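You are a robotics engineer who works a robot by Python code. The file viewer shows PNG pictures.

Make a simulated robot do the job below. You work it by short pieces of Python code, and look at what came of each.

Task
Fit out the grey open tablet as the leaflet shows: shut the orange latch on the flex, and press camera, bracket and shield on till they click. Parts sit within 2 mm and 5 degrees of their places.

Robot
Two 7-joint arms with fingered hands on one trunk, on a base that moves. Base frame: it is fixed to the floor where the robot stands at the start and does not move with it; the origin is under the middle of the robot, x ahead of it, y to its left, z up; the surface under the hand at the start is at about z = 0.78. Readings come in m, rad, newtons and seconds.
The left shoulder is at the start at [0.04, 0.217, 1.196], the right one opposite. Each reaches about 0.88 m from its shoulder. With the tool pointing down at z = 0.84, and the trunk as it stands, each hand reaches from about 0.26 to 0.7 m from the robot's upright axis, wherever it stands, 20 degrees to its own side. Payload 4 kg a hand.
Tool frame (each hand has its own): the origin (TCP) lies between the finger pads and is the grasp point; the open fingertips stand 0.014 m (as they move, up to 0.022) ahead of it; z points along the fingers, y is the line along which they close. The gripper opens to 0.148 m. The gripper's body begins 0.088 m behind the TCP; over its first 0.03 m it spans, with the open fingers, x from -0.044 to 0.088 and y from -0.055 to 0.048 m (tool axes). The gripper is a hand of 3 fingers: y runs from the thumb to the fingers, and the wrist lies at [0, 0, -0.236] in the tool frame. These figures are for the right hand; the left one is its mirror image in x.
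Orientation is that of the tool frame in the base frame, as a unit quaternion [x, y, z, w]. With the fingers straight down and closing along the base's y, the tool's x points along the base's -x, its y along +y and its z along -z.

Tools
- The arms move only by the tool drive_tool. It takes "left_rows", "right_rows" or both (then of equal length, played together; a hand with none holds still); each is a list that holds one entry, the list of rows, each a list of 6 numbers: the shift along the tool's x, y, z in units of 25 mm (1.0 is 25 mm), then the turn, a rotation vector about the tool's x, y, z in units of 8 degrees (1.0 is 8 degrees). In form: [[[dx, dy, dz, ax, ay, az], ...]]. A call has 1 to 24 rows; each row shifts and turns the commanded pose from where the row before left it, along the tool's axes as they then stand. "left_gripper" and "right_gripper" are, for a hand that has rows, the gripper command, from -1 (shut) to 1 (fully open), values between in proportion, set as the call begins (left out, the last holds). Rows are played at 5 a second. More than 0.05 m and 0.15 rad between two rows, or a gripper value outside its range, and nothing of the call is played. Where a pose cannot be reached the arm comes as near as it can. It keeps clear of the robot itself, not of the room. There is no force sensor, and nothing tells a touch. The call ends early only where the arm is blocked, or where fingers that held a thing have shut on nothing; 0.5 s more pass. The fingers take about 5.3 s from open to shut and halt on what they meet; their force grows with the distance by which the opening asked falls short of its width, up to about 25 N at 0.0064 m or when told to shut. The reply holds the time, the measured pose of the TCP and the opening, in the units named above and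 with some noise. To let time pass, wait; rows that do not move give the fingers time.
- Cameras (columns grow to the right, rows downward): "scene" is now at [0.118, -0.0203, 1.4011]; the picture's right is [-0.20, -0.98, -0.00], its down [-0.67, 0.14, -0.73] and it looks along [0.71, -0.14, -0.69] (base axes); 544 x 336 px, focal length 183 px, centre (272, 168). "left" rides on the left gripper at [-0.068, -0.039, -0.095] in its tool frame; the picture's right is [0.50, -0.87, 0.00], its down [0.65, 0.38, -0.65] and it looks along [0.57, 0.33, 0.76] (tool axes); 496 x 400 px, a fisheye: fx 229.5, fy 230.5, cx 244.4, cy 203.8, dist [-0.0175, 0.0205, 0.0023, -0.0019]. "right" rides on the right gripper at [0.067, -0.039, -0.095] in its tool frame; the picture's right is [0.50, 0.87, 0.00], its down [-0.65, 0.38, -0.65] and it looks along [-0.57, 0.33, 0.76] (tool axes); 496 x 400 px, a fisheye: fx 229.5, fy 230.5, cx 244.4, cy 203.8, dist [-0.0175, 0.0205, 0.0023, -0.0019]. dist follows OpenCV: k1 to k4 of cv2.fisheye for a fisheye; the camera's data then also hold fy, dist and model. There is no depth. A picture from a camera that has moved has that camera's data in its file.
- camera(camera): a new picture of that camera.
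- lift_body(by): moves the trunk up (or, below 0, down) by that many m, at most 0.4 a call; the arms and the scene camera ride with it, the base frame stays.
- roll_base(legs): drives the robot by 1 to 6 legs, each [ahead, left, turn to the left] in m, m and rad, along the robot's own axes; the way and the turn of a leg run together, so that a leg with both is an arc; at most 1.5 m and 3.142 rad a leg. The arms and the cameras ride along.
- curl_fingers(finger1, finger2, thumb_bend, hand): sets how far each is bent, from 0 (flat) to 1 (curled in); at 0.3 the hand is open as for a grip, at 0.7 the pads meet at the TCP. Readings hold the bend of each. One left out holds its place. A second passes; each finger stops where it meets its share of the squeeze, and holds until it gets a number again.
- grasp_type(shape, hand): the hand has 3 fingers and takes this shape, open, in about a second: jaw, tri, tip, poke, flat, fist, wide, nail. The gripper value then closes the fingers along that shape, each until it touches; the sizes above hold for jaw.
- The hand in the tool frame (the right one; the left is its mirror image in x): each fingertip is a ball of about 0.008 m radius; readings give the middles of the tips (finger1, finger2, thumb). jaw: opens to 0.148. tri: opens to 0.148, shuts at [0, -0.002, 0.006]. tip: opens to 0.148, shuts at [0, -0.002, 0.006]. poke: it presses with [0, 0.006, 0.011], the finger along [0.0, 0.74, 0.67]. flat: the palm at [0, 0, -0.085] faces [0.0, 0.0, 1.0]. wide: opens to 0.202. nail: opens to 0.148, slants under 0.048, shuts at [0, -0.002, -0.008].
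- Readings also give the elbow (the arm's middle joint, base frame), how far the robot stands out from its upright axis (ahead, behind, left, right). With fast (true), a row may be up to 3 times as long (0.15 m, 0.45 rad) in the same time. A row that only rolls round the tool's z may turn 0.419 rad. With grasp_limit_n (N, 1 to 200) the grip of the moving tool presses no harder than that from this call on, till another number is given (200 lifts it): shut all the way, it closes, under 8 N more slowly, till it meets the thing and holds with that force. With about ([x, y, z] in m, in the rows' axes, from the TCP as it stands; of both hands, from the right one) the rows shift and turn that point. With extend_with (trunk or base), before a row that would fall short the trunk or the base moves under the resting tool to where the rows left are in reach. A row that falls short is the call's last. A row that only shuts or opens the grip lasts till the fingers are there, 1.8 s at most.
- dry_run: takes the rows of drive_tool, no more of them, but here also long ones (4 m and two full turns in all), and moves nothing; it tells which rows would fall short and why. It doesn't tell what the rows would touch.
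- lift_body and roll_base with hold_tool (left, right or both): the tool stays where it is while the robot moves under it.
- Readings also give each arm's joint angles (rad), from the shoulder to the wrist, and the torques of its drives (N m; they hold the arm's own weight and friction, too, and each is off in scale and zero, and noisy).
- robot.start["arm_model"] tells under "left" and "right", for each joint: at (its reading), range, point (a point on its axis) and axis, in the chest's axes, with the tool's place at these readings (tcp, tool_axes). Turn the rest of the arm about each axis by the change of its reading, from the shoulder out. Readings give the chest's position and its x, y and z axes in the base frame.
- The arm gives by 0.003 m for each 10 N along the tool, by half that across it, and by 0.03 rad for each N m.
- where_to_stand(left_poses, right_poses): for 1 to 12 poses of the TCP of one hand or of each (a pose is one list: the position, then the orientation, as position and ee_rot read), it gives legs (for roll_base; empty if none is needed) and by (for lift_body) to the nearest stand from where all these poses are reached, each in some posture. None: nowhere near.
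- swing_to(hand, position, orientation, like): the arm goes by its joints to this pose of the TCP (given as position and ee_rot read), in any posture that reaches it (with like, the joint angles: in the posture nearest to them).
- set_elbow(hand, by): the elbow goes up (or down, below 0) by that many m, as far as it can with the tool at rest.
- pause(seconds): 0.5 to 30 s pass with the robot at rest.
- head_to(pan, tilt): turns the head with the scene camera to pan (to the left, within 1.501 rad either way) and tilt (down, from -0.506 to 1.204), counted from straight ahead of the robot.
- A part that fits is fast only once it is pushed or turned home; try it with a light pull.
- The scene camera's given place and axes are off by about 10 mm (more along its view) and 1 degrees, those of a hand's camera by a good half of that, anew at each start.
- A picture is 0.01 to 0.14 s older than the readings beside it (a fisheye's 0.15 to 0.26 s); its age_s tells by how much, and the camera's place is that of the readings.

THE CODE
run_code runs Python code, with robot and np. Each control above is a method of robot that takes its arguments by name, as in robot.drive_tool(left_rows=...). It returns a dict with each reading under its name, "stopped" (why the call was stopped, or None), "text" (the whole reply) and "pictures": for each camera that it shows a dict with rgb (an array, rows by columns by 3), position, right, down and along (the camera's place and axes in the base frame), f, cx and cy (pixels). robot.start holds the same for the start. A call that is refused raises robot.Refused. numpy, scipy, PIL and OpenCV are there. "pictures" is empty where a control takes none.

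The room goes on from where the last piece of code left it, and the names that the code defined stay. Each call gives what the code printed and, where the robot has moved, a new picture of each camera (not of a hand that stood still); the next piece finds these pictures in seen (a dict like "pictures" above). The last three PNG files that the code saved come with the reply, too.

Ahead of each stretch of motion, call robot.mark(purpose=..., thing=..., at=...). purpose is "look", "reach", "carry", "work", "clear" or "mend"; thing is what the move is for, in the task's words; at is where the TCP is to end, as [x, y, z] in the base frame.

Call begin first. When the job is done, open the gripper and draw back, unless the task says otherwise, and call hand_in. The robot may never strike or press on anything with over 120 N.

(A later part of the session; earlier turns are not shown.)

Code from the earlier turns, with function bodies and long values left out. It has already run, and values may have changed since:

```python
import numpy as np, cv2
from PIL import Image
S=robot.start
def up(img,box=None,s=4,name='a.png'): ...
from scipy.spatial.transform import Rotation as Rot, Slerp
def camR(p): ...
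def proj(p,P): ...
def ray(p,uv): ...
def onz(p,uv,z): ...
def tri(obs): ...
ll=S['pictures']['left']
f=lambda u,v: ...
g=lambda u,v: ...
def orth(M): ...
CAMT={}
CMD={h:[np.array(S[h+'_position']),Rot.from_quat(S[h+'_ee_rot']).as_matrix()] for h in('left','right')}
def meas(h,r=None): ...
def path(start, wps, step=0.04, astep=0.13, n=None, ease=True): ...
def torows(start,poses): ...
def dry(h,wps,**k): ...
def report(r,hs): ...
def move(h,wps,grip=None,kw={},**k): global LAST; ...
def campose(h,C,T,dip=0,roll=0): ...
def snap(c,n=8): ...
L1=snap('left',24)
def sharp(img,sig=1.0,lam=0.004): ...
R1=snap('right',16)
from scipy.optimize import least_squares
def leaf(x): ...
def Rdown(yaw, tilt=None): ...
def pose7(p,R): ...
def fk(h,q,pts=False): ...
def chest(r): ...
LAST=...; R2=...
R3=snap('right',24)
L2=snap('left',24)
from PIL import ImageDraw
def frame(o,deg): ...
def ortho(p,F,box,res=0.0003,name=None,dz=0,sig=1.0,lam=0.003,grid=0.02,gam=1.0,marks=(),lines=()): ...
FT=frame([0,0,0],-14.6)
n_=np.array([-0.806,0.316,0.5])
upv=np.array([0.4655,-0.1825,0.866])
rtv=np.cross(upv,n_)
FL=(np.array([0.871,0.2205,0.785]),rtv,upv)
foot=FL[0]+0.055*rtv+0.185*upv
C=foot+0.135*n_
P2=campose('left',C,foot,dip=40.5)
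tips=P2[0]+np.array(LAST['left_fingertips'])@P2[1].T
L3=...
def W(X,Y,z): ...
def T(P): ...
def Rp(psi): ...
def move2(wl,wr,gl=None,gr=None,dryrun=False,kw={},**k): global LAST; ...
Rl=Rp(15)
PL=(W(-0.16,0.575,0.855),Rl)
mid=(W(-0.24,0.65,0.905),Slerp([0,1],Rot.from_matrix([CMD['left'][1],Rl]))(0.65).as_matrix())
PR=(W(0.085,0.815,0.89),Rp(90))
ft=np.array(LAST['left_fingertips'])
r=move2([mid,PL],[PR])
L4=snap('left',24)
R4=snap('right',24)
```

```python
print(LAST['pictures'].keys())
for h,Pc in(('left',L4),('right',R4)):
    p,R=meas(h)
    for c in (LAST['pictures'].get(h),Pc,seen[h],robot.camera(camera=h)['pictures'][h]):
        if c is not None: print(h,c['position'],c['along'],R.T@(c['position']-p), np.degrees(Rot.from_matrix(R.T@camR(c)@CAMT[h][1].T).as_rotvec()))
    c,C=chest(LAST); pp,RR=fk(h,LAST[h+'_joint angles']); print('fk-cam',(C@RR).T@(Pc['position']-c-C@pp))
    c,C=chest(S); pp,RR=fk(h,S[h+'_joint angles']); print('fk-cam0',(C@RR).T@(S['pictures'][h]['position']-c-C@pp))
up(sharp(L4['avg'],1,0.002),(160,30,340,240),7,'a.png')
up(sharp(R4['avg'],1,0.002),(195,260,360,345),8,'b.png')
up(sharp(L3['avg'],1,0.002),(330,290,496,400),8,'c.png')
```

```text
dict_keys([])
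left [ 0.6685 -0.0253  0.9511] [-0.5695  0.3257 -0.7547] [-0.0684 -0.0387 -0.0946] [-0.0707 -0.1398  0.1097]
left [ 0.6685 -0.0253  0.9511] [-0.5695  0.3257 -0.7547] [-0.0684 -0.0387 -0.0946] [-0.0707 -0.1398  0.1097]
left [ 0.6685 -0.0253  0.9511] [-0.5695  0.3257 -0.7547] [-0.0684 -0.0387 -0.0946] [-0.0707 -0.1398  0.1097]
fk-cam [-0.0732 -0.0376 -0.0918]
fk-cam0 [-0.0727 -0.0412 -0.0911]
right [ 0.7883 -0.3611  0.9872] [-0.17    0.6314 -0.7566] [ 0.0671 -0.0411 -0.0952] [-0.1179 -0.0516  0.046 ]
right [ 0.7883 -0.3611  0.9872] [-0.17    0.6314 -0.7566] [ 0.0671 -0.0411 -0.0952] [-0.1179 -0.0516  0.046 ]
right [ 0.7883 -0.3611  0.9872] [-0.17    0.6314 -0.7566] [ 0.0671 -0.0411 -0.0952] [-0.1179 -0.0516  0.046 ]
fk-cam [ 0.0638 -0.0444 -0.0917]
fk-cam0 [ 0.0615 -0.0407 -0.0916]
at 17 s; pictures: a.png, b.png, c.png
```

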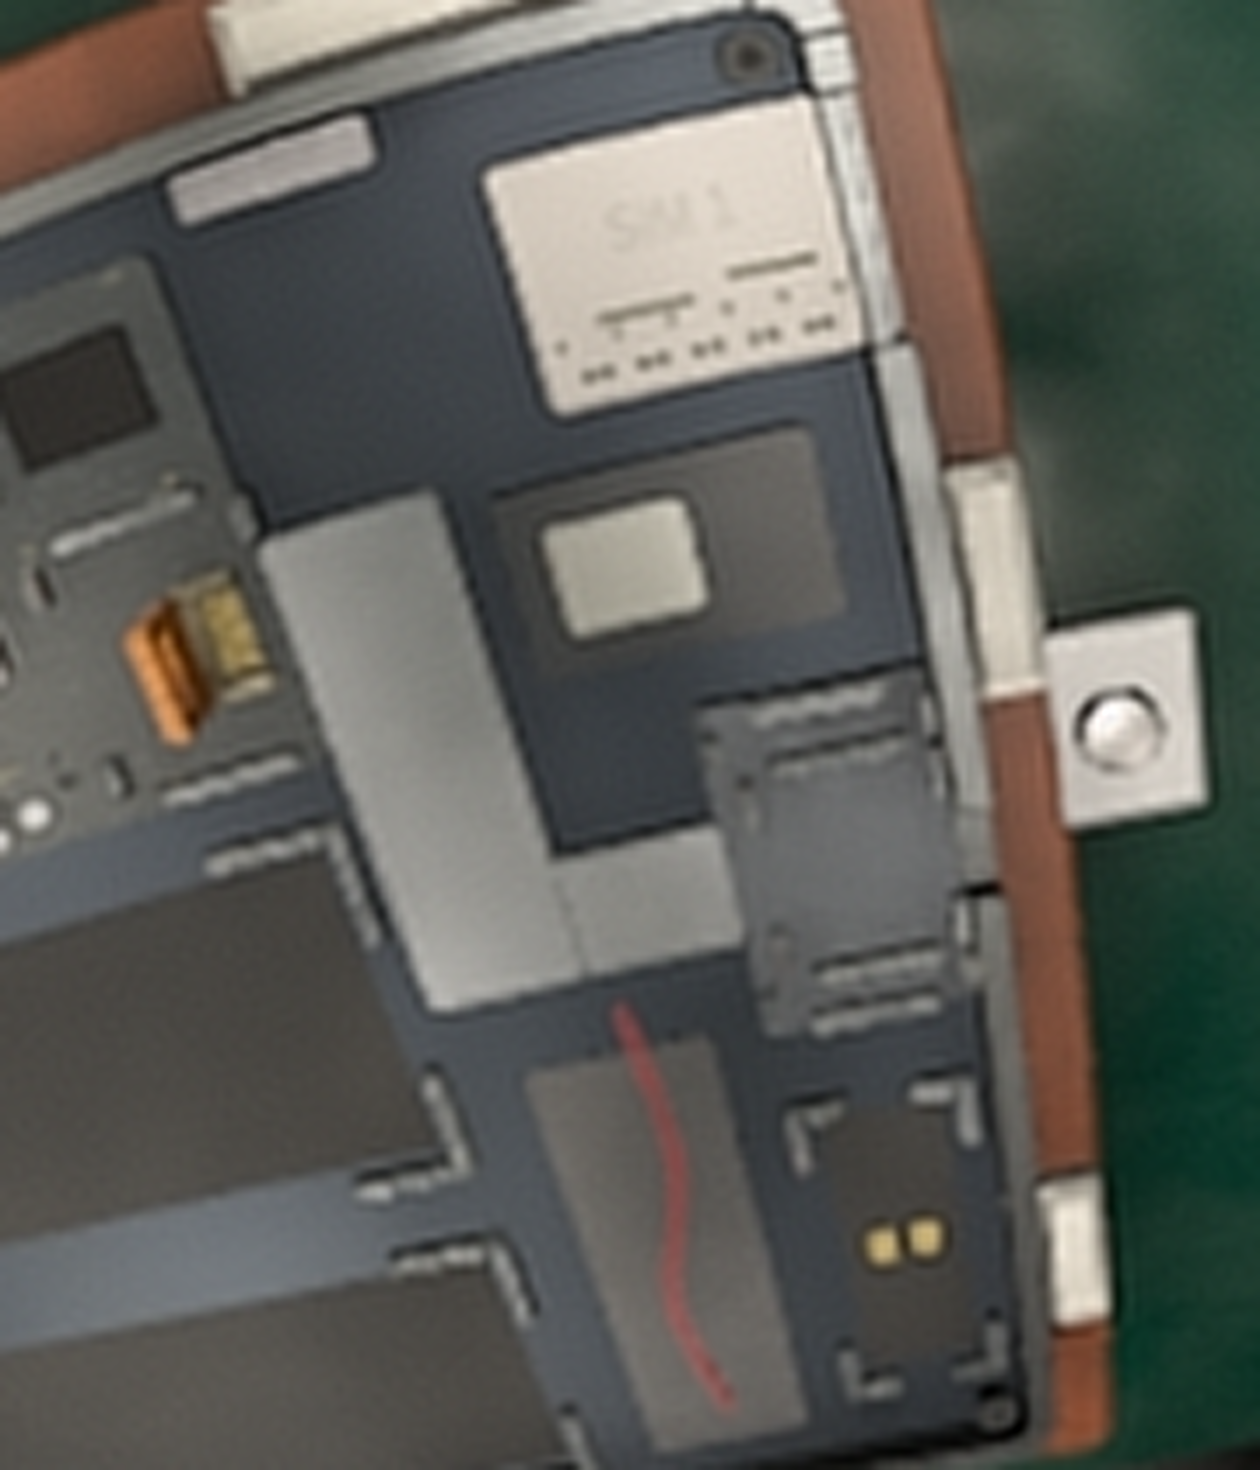

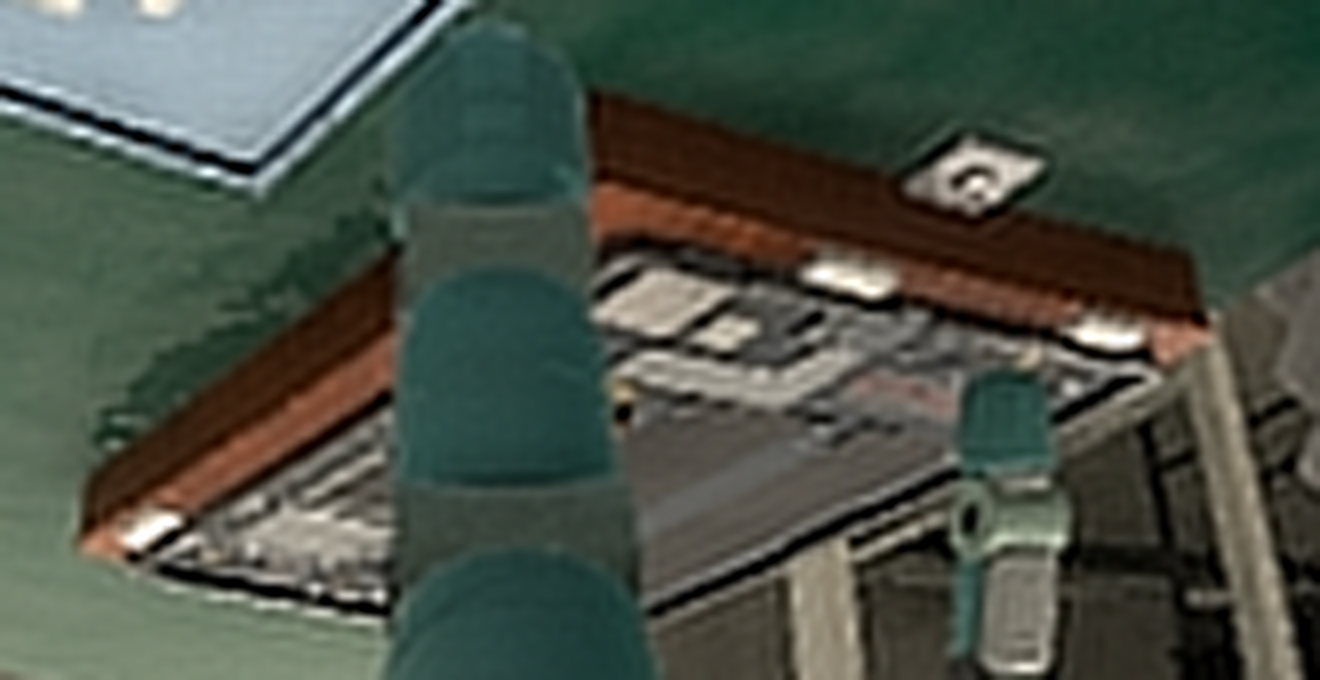

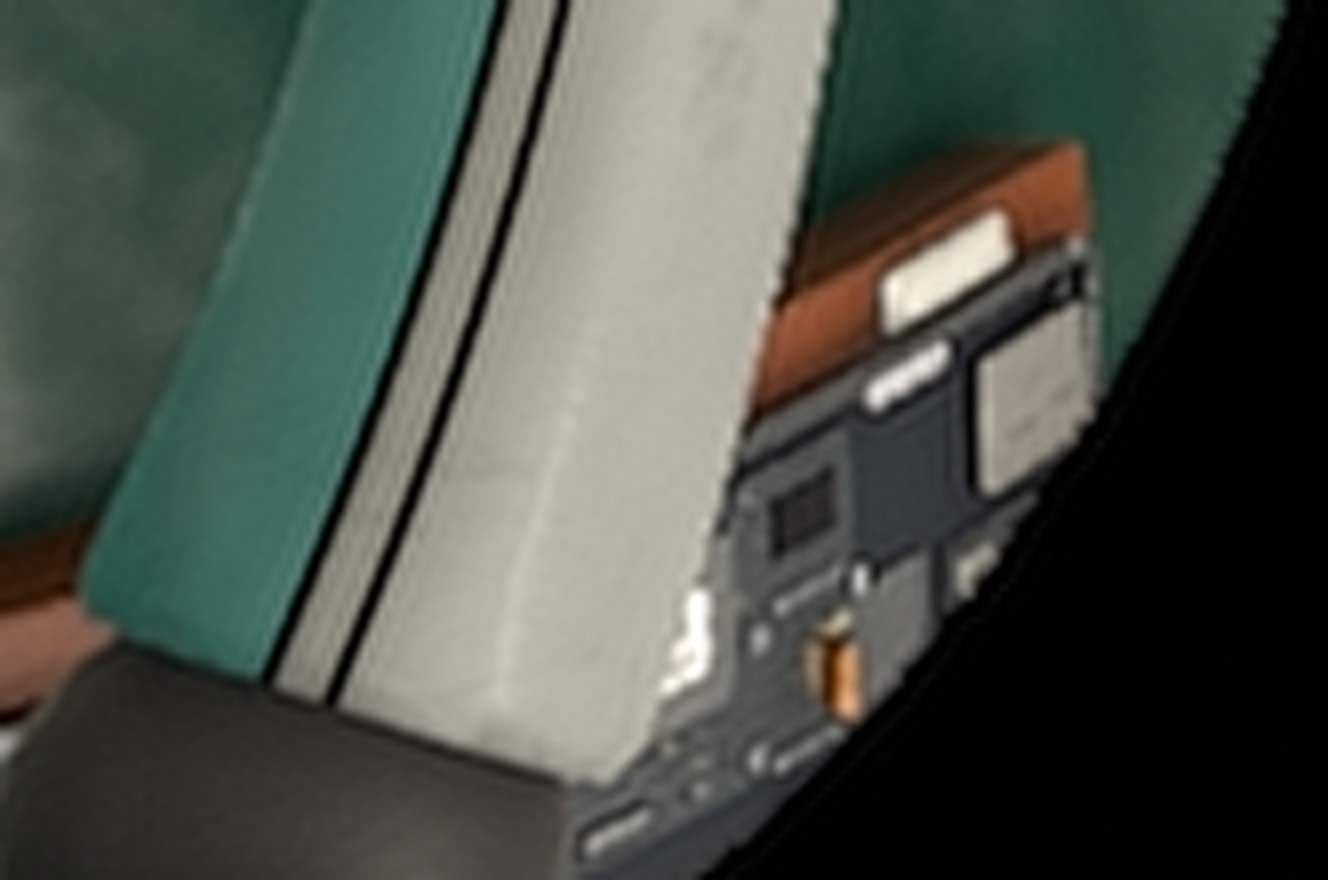

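```python
OFF={'left':[],'right':[]}
def addoff(h,r,c):
    p,R=meas(h,r); OFF[h].append((R.T@(c['position']-p),R.T@camR(c)))
for h in OFF: addoff(h,S,S['pictures'][h])
addoff('left',LAST,L4); addoff('right',LAST,R4)
NOM={'left':np.array([-0.068,-0.039,-0.095]),'right':np.array([0.067,-0.039,-0.095])}
def updoff():
    for h in OFF: CAMT[h]=(NOM[h],orth(np.mean([o[1] for o in OFF[h]],0)))
updoff()
def toolcam(h,corr=None):
    p=dict(S['pictures'][h]); t,R=CAMT[h]
    if corr is not None: t=t+R@corr[:3]; R=R@Rot.from_rotvec(corr[3:]).as_matrix()
    p['position']=t; p['right'],p['down'],p['along']=R.T; return p
def ballring(p,c,r,n=40):
    d=np.array(c)-p['position']; L=np.linalg.norm(d); d/=L; a=np.cross(d,[.3,.5,.1]); a/=np.linalg.norm(a); b=np.cross(d,a); t=np.linspace(0,2*np.pi,n)
    rr_=r*L/np.sqrt(L*L-r*r)
    return proj(p,np.array(c)+rr_*(np.cos(t)[:,None]*a+np.sin(t)[:,None]*b))
def crop(img,box,s,lines=(),pts=(),tick=10,gam=1):
    o=cv2.resize(np.ascontiguousarray(img[box[1]:box[3],box[0]:box[2]]),None,fx=s,fy=s,interpolation=cv2.INTER_LANCZOS4)
    if gam!=1: o=(255*(o/255.)**gam).astype(np.uint8)
    I=Image.fromarray(o); D=ImageDraw.Draw(I); m=lambda q:((q[0]-box[0]+.5)*s-.5,(q[1]-box[1]+.5)*s-.5)
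    for l in lines: D.line([m(q) for q in l],fill=(255,0,0))
    for q in pts:
        a,b=m(q); D.line([a-3,b,a+3,b],fill=(255,0,0)); D.line([a,b-3,a,b+3],fill=(255,0,0))
    if tick:
        for x in range(-(-box[0]//tick)*tick,box[2],tick):
            a,_=m((x,0)); D.line([a,0,a,6],fill=(255,255,0)); D.text((a+2,4),str(x),fill=(255,255,0))
        for y in range(-(-box[1]//tick)*tick,box[3],tick):
            _,b=m((0,y)); D.line([0,b,6,b],fill=(255,255,0)); D.text((8,b-5),str(y),fill=(255,255,0))
    return np.array(I)
def save(im,n): Image.fromarray(im).save(n)
rows=[]
for h,Pc in(('right',R1),('left',L3)):
    tc=toolcam(h); row=[]
    for c in LAST[h+'_fingertips']:
        u=proj(tc,c).round().astype(int); row.append(crop(sharp(Pc['avg'],1,.01),(u[0]-30,u[1]-30,u[0]+30,u[1]+40),8,[ballring(tc,c,.008)])); print(h,c,proj(tc,c))
    rows.append(np.hstack(row))
save(np.vstack(rows),'a.png')
```

```text
right [0.0713, 0.0414, 0.0067] [381.4712 129.2593]
right [-0.0711, 0.0417, 0.0059] [245.6099 271.7333]
right [0.0, -0.0825, 0.0061] [107.9975 129.2348]
left [-0.0708, 0.0412, 0.0057] [108.9361 132.0042]
left [0.0715, 0.0414, 0.0062] [244.7791 272.3435]
left [0.0007, -0.082, 0.0064] [380.8563 132.316 ]
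at 17 s; pictures: a.png
```

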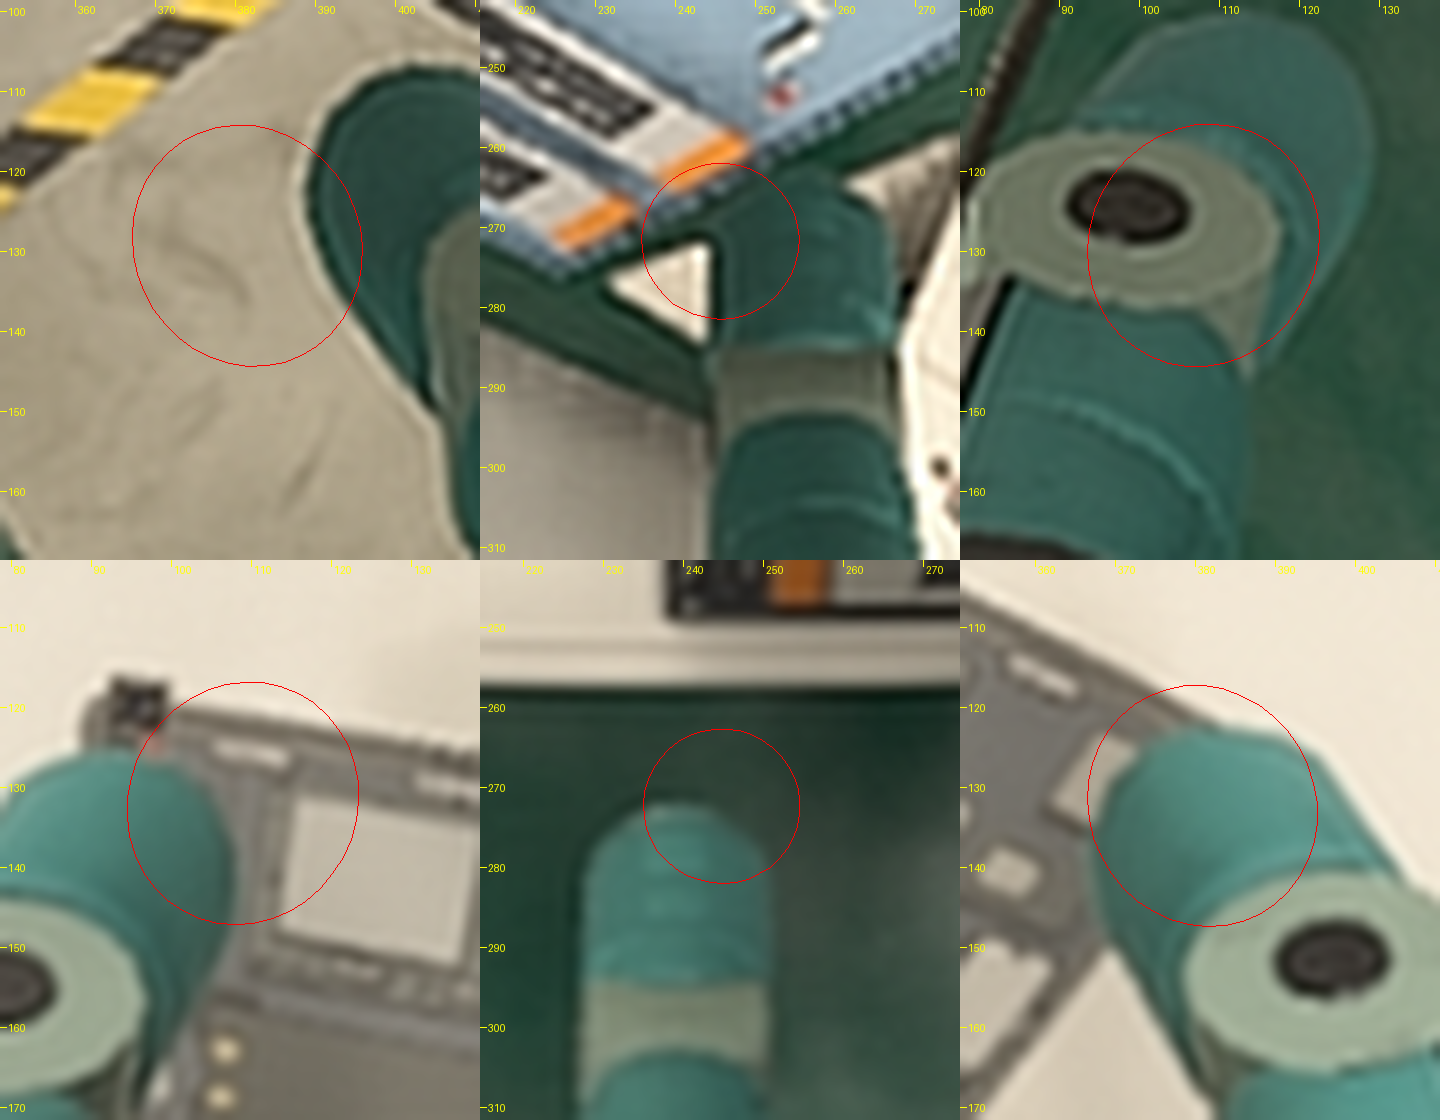

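```python
FING=[('right',c,u,1.0) for c,u in zip(LAST['right_fingertips'],[(404.3,122.3),(255.5,273.3),(114,116)])]+[('left',c,u,1.0) for c,u in zip(LAST['left_fingertips'],[(91,141.3),(239,282.3),(381,138)])]
CORR={}
for h in('left','right'):
    o=least_squares(lambda x:np.r_[np.concatenate([proj(toolcam(h,x),c)-u for hh,c,u,s in FING if hh==h]),x[:3]/.006,x[3:]/.01],np.zeros(6)); CORR[h]=o.x; print(h,o.x,o.fun)
VIEWS={'R1':('right',R1),'R2':('right',R2),'R3':('right',R3),'R4':('right',R4),'L1':('left',L1),'L2':('left',L2),'L3':('left',L3),'L4':('left',L4),'L0':('left',ll)}
VC={k:np.zeros(6) for k in VIEWS}
def corrected(p,corr,vc=np.zeros(6)):
    q=dict(p); R=camR(p); q['position']=np.asarray(p['position'])+R@corr[:3]+vc[:3]
    R=Rot.from_rotvec(vc[3:]).as_matrix()@R@Rot.from_rotvec(corr[3:]).as_matrix(); q['right'],q['down'],q['along']=R.T; return q
def V(k): return corrected(VIEWS[k][1],CORR[VIEWS[k][0]],VC[k])
save(np.vstack([np.hstack([ortho(V(k),FT,(-0.42,-0.08,0.45,0.69),0.0005,dz=0.808,gam=.75) for k in ks]) for ks in(('R2','R3'),('L4','L0'),('L2','R1'))]),'a.png')
save(np.vstack([np.hstack([ortho(V(k),FT,(-0.19,0.17,0.70,0.97),0.0005,dz=0.785) for k in ks]) for ks in(('R2','R3'),('R4','L3'))]),'b.png')
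```

```text
left [ 0.0052 -0.0059  0.0075  0.0009  0.0011  0.0054] [ 0.4074  0.0759 -0.5735 -0.0061  0.1924 -0.128   0.864  -0.9807  1.2578  0.0869  0.1061  0.5356]
right [-0.0082  0.0029  0.0095  0.0045 -0.0026 -0.0074] [-0.4365  0.4346  0.9052 -0.5031 -0.5502 -0.0638 -1.3697  0.4826  1.5899  0.4486 -0.2554 -0.7361]
at 17 s; pictures: a.png, b.png
```

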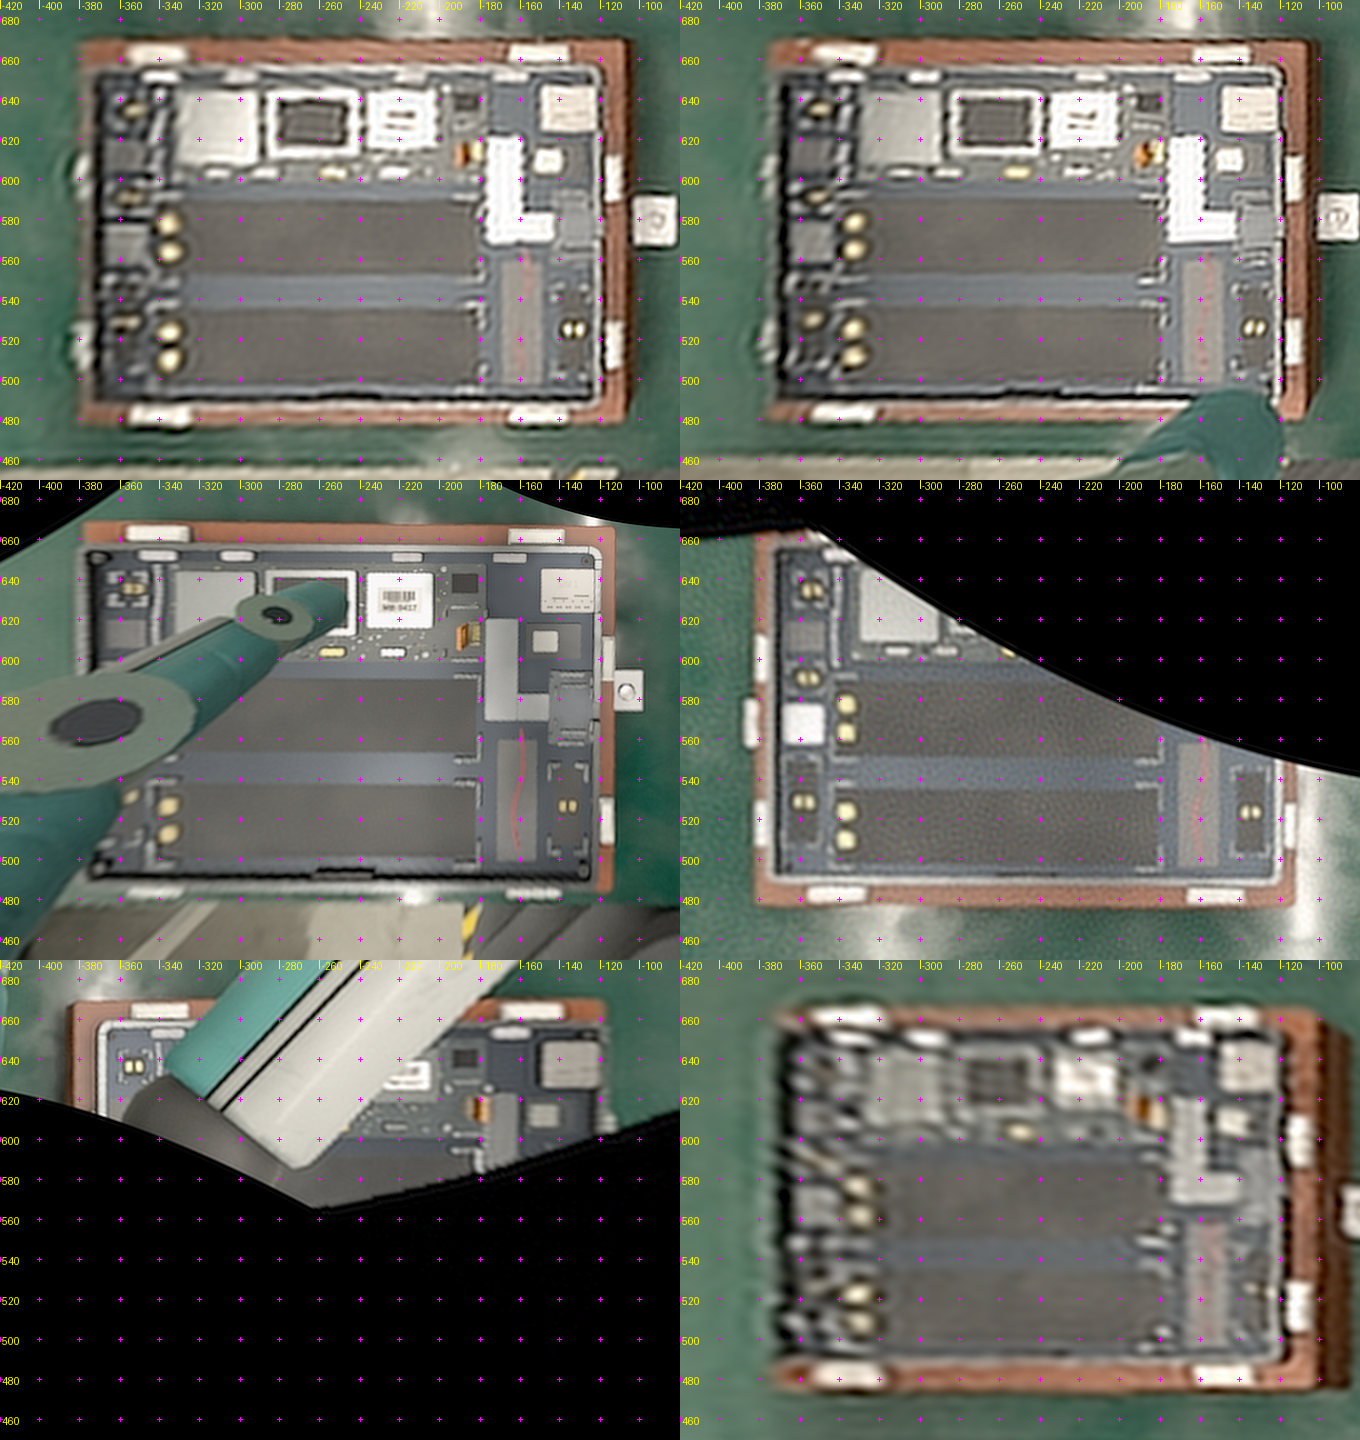

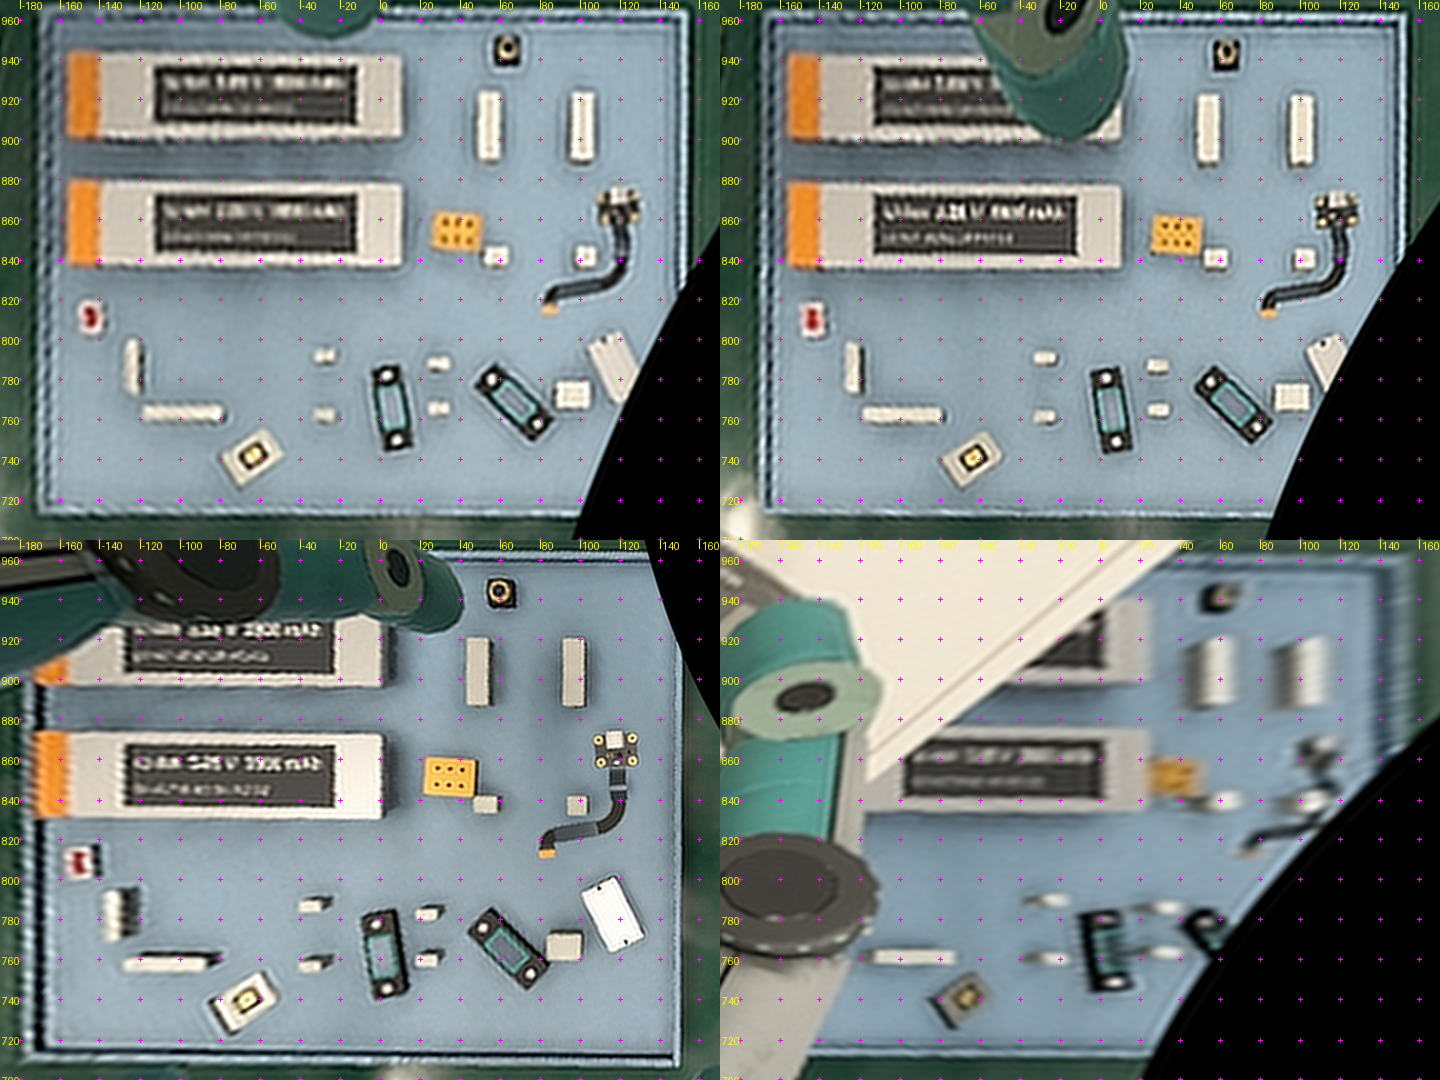

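```python
LM={}   # name: dict(P, ref, refuv, hs)
OBS={}  # (name,view): (uv, weight)
_sh={}
def shp(k):
    if k not in _sh: p=VIEWS[k][1]; _sh[k]=sharp(p.get('avg',p['rgb']),1.0,0.02).astype(np.float32)
    return _sh[k]
def patch(k,P,hx,hy,res=0.00025):
    nx=int(round(hx/res)); ny=int(round(hy/res)); xs=np.arange(-nx,nx+1)*res; ys=-np.arange(-ny,ny+1)*res
    uv=proj(V(k),P+xs[None,:,None]*FT[1]+ys[:,None,None]*FT[2]).astype(np.float32)
    return cv2.remap(shp(k),uv[...,0],uv[...,1],cv2.INTER_CUBIC)
def match(n,k,sr=0.006,res=0.00025):
    l=LM[n]; P=onz(V(l['ref']),l['refuv'],l['P'][2]); hx,hy=l['hs']
    a=patch(l['ref'],P,hx,hy,res); b=patch(k,P,hx+sr,hy+sr,res)
    m=cv2.matchTemplate(b,a,cv2.TM_CCOEFF_NORMED); i,j=np.unravel_index(m.argmax(),m.shape)
    if min(i,j)==0 or i==m.shape[0]-1 or j==m.shape[1]-1: return None,0,None
    di=.5*(m[i-1,j]-m[i+1,j])/(m[i-1,j]-2*m[i,j]+m[i+1,j]); dj=.5*(m[i,j-1]-m[i,j+1])/(m[i,j-1]-2*m[i,j]+m[i,j+1])
    d=np.array([(j+dj-(m.shape[1]-1)/2)*res,-(i+di-(m.shape[0]-1)/2)*res])
    return proj(V(k),P+d[0]*FT[1]+d[1]*FT[2]),float(m.max()),d
def addlm(n,ref,X,Y,z0,hs,views,z=None):
    uv=proj(V(ref),W(X/1e3,Y/1e3,z0)); LM[n]=dict(P=onz(V(ref),uv,z or z0),ref=ref,refuv=uv,hs=np.array(hs)/1e3,views=list(views)); OBS[(n,ref)]=(uv,1)
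def rematch(names=None,sr=.006,th=.72,only=None,verbose=True):
    for n in names or LM:
        s=n+': '
        for k in LM[n]['views']:
            if only and k not in only: continue
            uv,c,d=match(n,k,sr); OBS.pop((n,k),None)
            if c>th: OBS[(n,k)]=(uv,1)
            s+=' %s %.2f %s'%(k,c,None if d is None else np.round(d*1e3,1))
        if verbose: print(s)
addlm('spkR','L4',-135.5,527,.808,(7,7),['R2','R3','L0'])
addlm('chipS','L4',-147,609,.808,(9,8),['R2','R3','L2','L1','R1'])
addlm('chipB','L4',-187,638,.808,(9,8),['R2','R3','L2','L1','L3'])
addlm('gold','L4',-253,603.5,.808,(9,6),['R2','R3','R1'])
addlm('label','L4',-220,630,.808,(19,17),['R2','R3','R1'])
addlm('simcage','L4',-140,634.5,.808,(13,14),['R2','R3','L2','L1'])
addlm('batB','L0',-336.5,517,.808,(7,14),['R2','R3','L4','R1'])
addlm('batA','L0',-336.5,571,.808,(7,14),['R2','R3','R1'])
addlm('spkL','L0',-358,529,.808,(7,7),['R2','R3'])
addlm('redpad','L0',-355.5,591,.808,(7,5),['R2','R3'])
addlm('campad','L2',-352.5,637,.808,(7,6),['R2','R3','L0','L4','L1'])
addlm('ant1','L4',-216,651,.808,(10,4),['R2','R3','L2','L1'])
addlm('ant2','L4',-163,651,.808,(11,4),['R2','R3','L2','L1','L3'])
addlm('t_shield','R4',34.5,851.5,.785,(10,7.5),['R2','R3'])
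addlm('t_end','R4',83.5,815,.785,(8,6),['R2','R3','L3'],z=.782)
addlm('t_port','R4',117,864,.785,(13,12),['R2','R3'],z=.783)
addlm('t_spk1','R4',1,763,.785,(7,20),['R2','R3','L3'],z=.787)
addlm('t_spk2','R4',63,766,.785,(16,16),['R2','R3','R1'],z=.787)
addlm('t_sim','R4',-66,740,.785,(10,10),['R2','R3','L3','L1'],z=.784)
addlm('t_cam','R4',59.5,944,.785,(7,7),['R2','R3'],z=.787)
addlm('t_red','R4',-150.5,808.5,.785,(6,8),['R2','R3'],z=.787)
addlm('t_b1r','R4',-26,853,.785,(12,17),['R2','R3','L3'],z=.795)
addlm('t_b1l','R4',-126,853,.785,(12,17),['R2','R3'],z=.795)
rematch()
```

```text
spkR:  R2 0.84 [ 3.2 -1.7] R3 0.87 [ 3.5 -0.9] L0 0.91 [ 1.4 -3.2]
chipS:  R2 0.91 [0.8 0.2] R3 0.91 [1.6 0.7] L2 0.92 [-1.5  2.9] L1 0.91 [-1.9  2.5] R1 0.86 [ 2.9 -0.5]
chipB:  R2 0.91 [0.8 0.8] R3 0.89 [2.1 0.5] L2 0.93 [-0.1  2.4] L1 0.92 [-0.7  2.2] L3 0.94 [-1.3  2.1]
gold:  R2 0.75 [ 1.1 -0. ] R3 0.78 [2.7 0. ] R1 0.67 [4.8 0.2]
label:  R2 0.89 [1.3 0.4] R3 0.92 [2.3 0.3] R1 0.58 [ 3.1 -0.3]
simcage:  R2 0.92 [-0.2  0.9] R3 0.93 [0.3 0.6] L2 0.93 [0.9 2.8] L1 0.93 [0.7 2.7]
batB:  R2 0.96 [ 1.9 -0.1] R3 0.96 [3.8 1.6] L4 0.95 [1.2 2.8] R1 0.00 None
batA:  R2 0.95 [1.5 0.1] R3 0.96 [4.2 1.2] R1 0.00 None
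spkL:  R2 0.88 [ 2. -0.] R3 0.84 [3.3 1.3]
redpad:  R2 0.76 [1.1 0.4] R3 0.76 [-5.3 -4.9]
campad:  R2 0.64 [ 1.  -1.9] R3 0.64 [ 3.4 -1.4] L0 0.80 [-0.9 -2. ] L4 0.58 [-0.2 -1. ] L1 0.97 [-1.3 -0.7]
ant1:  R2 0.72 [1.9 0.2] R3 0.78 [2.4 0.4] L2 0.47 [ 4.8 -3. ] L1 0.52 [1.9 1.8]
ant2:  R2 0.76 [0.5 1. ] R3 0.78 [1.1 0.4] L2 0.78 [0.5 2.6] L1 0.77 [0.1 2.4] L3 0.82 [-0.6  1.3]
t_shield:  R2 0.62 [3.8 2.7] R3 0.77 [3.6 1.1]
t_end:  R2 0.90 [3.2 3.7] R3 0.95 [2.3 1.7] L3 0.82 [-1.4  0.4]
t_port:  R2 0.75 [2.4 2.7] R3 0.75 [1.7 1.1]
t_spk1:  R2 0.83 [3.5 2.9] R3 0.82 [3.1 1.7] L3 0.39 [-2.7  1.6]
t_spk2:  R2 0.72 [2.2 2.4] R3 0.73 [1.7 1.1] R1 0.50 [2.5 0.9]
t_sim:  R2 0.93 [4. 3.] R3 0.90 [3.9 1.8] L3 0.56 [2.9 1.9] L1 0.41 [4.9 4.4]
t_cam:  R2 0.46 [2.4 1.5] R3 0.59 [ 2.2 -1.1]
t_red:  R2 0.86 [4.1 2.1] R3 0.89 [4.8 0.7]
t_b1r:  R2 0.96 [3.5 2. ] R3 0.97 [3.6 0.3] L3 0.92 [-0.3 -0.8]
t_b1l:  R2 0.97 [4.5 1.9] R3 0.97 [4.9 0.1]
at 17 s; pictures: none, as the robot has not moved
```

```python
from scipy.sparse import lil_matrix
PRE={'R1','L1','L0'}
def BA(sp=0.0005,sa=0.0012,verbose=True):
    names=list(LM); vs=list(VIEWS); ni={n:i for i,n in enumerate(names)}
    x0=np.r_[CORR['left'],CORR['right'],np.concatenate([VC[k] for k in vs]),np.concatenate([LM[n]['P'] for n in names])]
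    by={k:[(ni[n],o[0],o[1]) for (n,kk),o in OBS.items() if kk==k and n in ni] for k in vs}
    P0=np.array([LM[n]['P'] for n in names])
    def fun(x,det=False):
        c={'left':x[:6],'right':x[6:12]}; P=x[12+6*len(vs):].reshape(-1,3); out=[]; dd={}
        for i,k in enumerate(vs):
            vc=x[12+6*i:18+6*i]; h,p=VIEWS[k]
            out+= [vc[:3]/([.003,.003,sp] if k in PRE else sp),vc[3:]/([sa,sa,.004] if k in PRE else sa)]
            if by[k]:
                e=(proj(corrected(p,c[h],vc),P[[b[0] for b in by[k]]])-np.array([b[1] for b in by[k]])); dd[k]=e
                e=e*np.array([b[2] for b in by[k]])[:,None]/0.25; n2=(e**2).sum(1,keepdims=True)+1e-12
                out.append((e*np.sqrt(4*np.log1p(n2/4)/n2)).ravel())
        for h in c:
            tc=toolcam(h,c[h]); out+=[(proj(tc,q)-u)/s for hh,q,u,s in FING if hh==h]+[c[h][:3]/.007,c[h][3:]/.01]
        out.append((P-P0).ravel()/0.05)
        return dd if det else np.concatenate(out)
    o=least_squares(fun,x0,x_scale=1e-3); x=o.x
    sd=np.sqrt(np.diag(np.linalg.inv(o.jac.T@o.jac)))
    CORR['left']=x[:6]; CORR['right']=x[6:12]
    for i,k in enumerate(vs): VC[k]=x[12+6*i:18+6*i]
    for i,n in enumerate(names): LM[n]['P']=x[12+6*len(vs)+3*i:][:3]
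    print('cost',o.cost); print('L',x[:6]*1e3,sd[:6]*1e3); print('R',x[6:12]*1e3,sd[6:12]*1e3)
    if verbose:
        dd=fun(x,True)
        for k in vs: print(k,np.round(VC[k]*1e3,1),len(by[k]),'rms',round(np.sqrt((dd[k]**2).mean()),2) if k in dd else '')
        for i,n in enumerate(names): print(n,np.round(T(LM[n]['P'])*1e3,1),np.round(sd[12+6*len(vs)+3*i:][:3]*1e3,1))
        print([np.round(proj(toolcam(h,CORR[h]),q)-u,1) for h,q,u,s in FING])
BA(verbose=False); rematch(sr=.004,verbose=False); BA()
```

```text
cost 33.52258790376707
L [ 4.529  -6.4247  6.6539 -3.7333  5.875   3.5441] [0.4574 0.4824 0.4239 3.4852 1.8797 1.7743]
R [-8.3584  2.3398 10.0121  1.365  -1.6903 -3.8436] [0.6026 0.4551 0.5036 2.2416 2.4239 2.0459]
cost 25.74375106972494
L [ 4.467  -6.3805  6.6619 -3.4887  6.1264  3.5817] [0.4556 0.4837 0.4228 3.4779 1.8671 1.7597]
R [-8.427   2.3213 10.0071  1.2519 -1.3833 -3.6202] [0.5911 0.4531 0.5033 2.2224 2.3687 2.013 ]
R1 [ 0.6  0.7  0.1  0.3 -0.2  1.3] 3 rms 0.07
R2 [-0.2  0.2 -0.9 -0.3  0.4 -1.2] 19 rms 0.13
R3 [ 0.1 -0.2  1.   0.3 -0.8  0.2] 20 rms 0.09
R4 [-0.1 -0.  -0.6 -0.6  0.2  0.6] 10 rms 0.07
L1 [ 0.1 -1.2 -0.2  0.5 -0.1 -0.9] 5 rms 0.05
L2 [-0.1  0.3  0.2 -0.1  0.2  0.3] 5 rms 0.09
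L3 [ 0.1 -0.   0.4 -0.8 -0.1  0.5] 4 rms 0.08
L4 [ 0.1 -0.3  0.2 -0.1  0.3  0.1] 9 rms 0.06
L0 [ 1.3  0.2 -0.1 -0.  -0.1 -4.1] 6 rms 0.1
spkR [-134.7  524.6  806.1] [0.7 0.6 0.9]
chipS [-146.8  609.6  809.1] [0.5 0.5 0.7]
chipB [-186.5  638.5  809.6] [0.5 0.5 0.7]
gold [-253.3  603.3  807.8] [0.7 2.8 3.2]
label [-220.9  629.9  806.8] [0.6 2.7 4.2]
simcage [-139.9  635.4  811.1] [0.5 0.5 0.7]
batB [-337.5  517.5  807. ] [0.7 1.  1.1]
batA [-337.   571.5  807.4] [0.7 1.1 1.3]
spkL [-358.2  529.5  808.2] [0.7 1.3 1.5]
redpad [-355.9  591.5  808. ] [0.9 1.3 1.7]
campad [-352.6  635.2  809.3] [0.6 0.6 1.2]
ant1 [-217.4  651.2  805.9] [0.7 1.8 3. ]
ant2 [-162.6  651.5  810.4] [0.5 0.5 0.7]
t_shield [ 36.8 851.  788.1] [0.6 0.6 1.2]
t_end [ 83.6 814.6 784.8] [0.6 0.6 1. ]
t_port [117.1 863.3 785.1] [0.6 0.7 1.4]
t_spk1 [  4.5 765.  789.4] [0.5 0.6 1. ]
t_spk2 [ 64.3 767.3 788.2] [0.6 0.6 1. ]
t_sim [-63.8 740.9 786.6] [0.5 0.6 1.1]
t_cam [ 60.8 942.  786.3] [22.6 12.1 42.9]
t_red [-143.2  809.4  789. ] [0.6 0.7 1.3]
t_b1r [-14.9 852.7 796.7] [0.5 0.6 0.9]
t_b1l [-108.   852.8  797.1] [0.6 0.7 1.2]
[array([0.1, 0.1]), array([ 1.2, -0.4]), array([-1.5,  0.5]), array([1.3, 0.1]), array([-0.9, -0.8]), array([-0.4,  0.9])]
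at 17 s; pictures: none, as the robot has not moved
```

```python
ortho(V('L4'),FT,(-0.21,-0.11,0.55,0.635),0.00007,'a.png',dz=0.809,gam=.8,grid=.005,lam=.002)
ortho(V('R4'),FT,(0.07,0.14,0.805,0.88),0.00007,'b.png',dz=0.785,gam=.8,grid=.005,lam=.002)
ims=[]
for k in('L4','L3','L2','R3','R4'):
    u=proj(V(k),W(-.186,.6125,.811)).round().astype(int); ims.append(crop(sharp(VIEWS[k][1]['avg'],1,.002),(u[0]-18,u[1]-18,u[0]+18,u[1]+18),14,tick=5))
save(np.vstack([np.hstack(ims[:3]),np.hstack(ims[3:]+[ims[0]*0])]),'c.png')
for k in('L4','L3','L2','R3','R4'): print(k,T(V(k)['position']))
```

```text
L4 [-0.1393  0.6527  0.9421]
L3 [-0.3749  0.7645  1.0067]
L2 [-0.4329  0.6477  1.04  ]
R3 [0.0156 0.6927 1.1235]
R4 [0.1394 0.857  0.9805]
at 17 s; pictures: a.png, b.png, c.png
```

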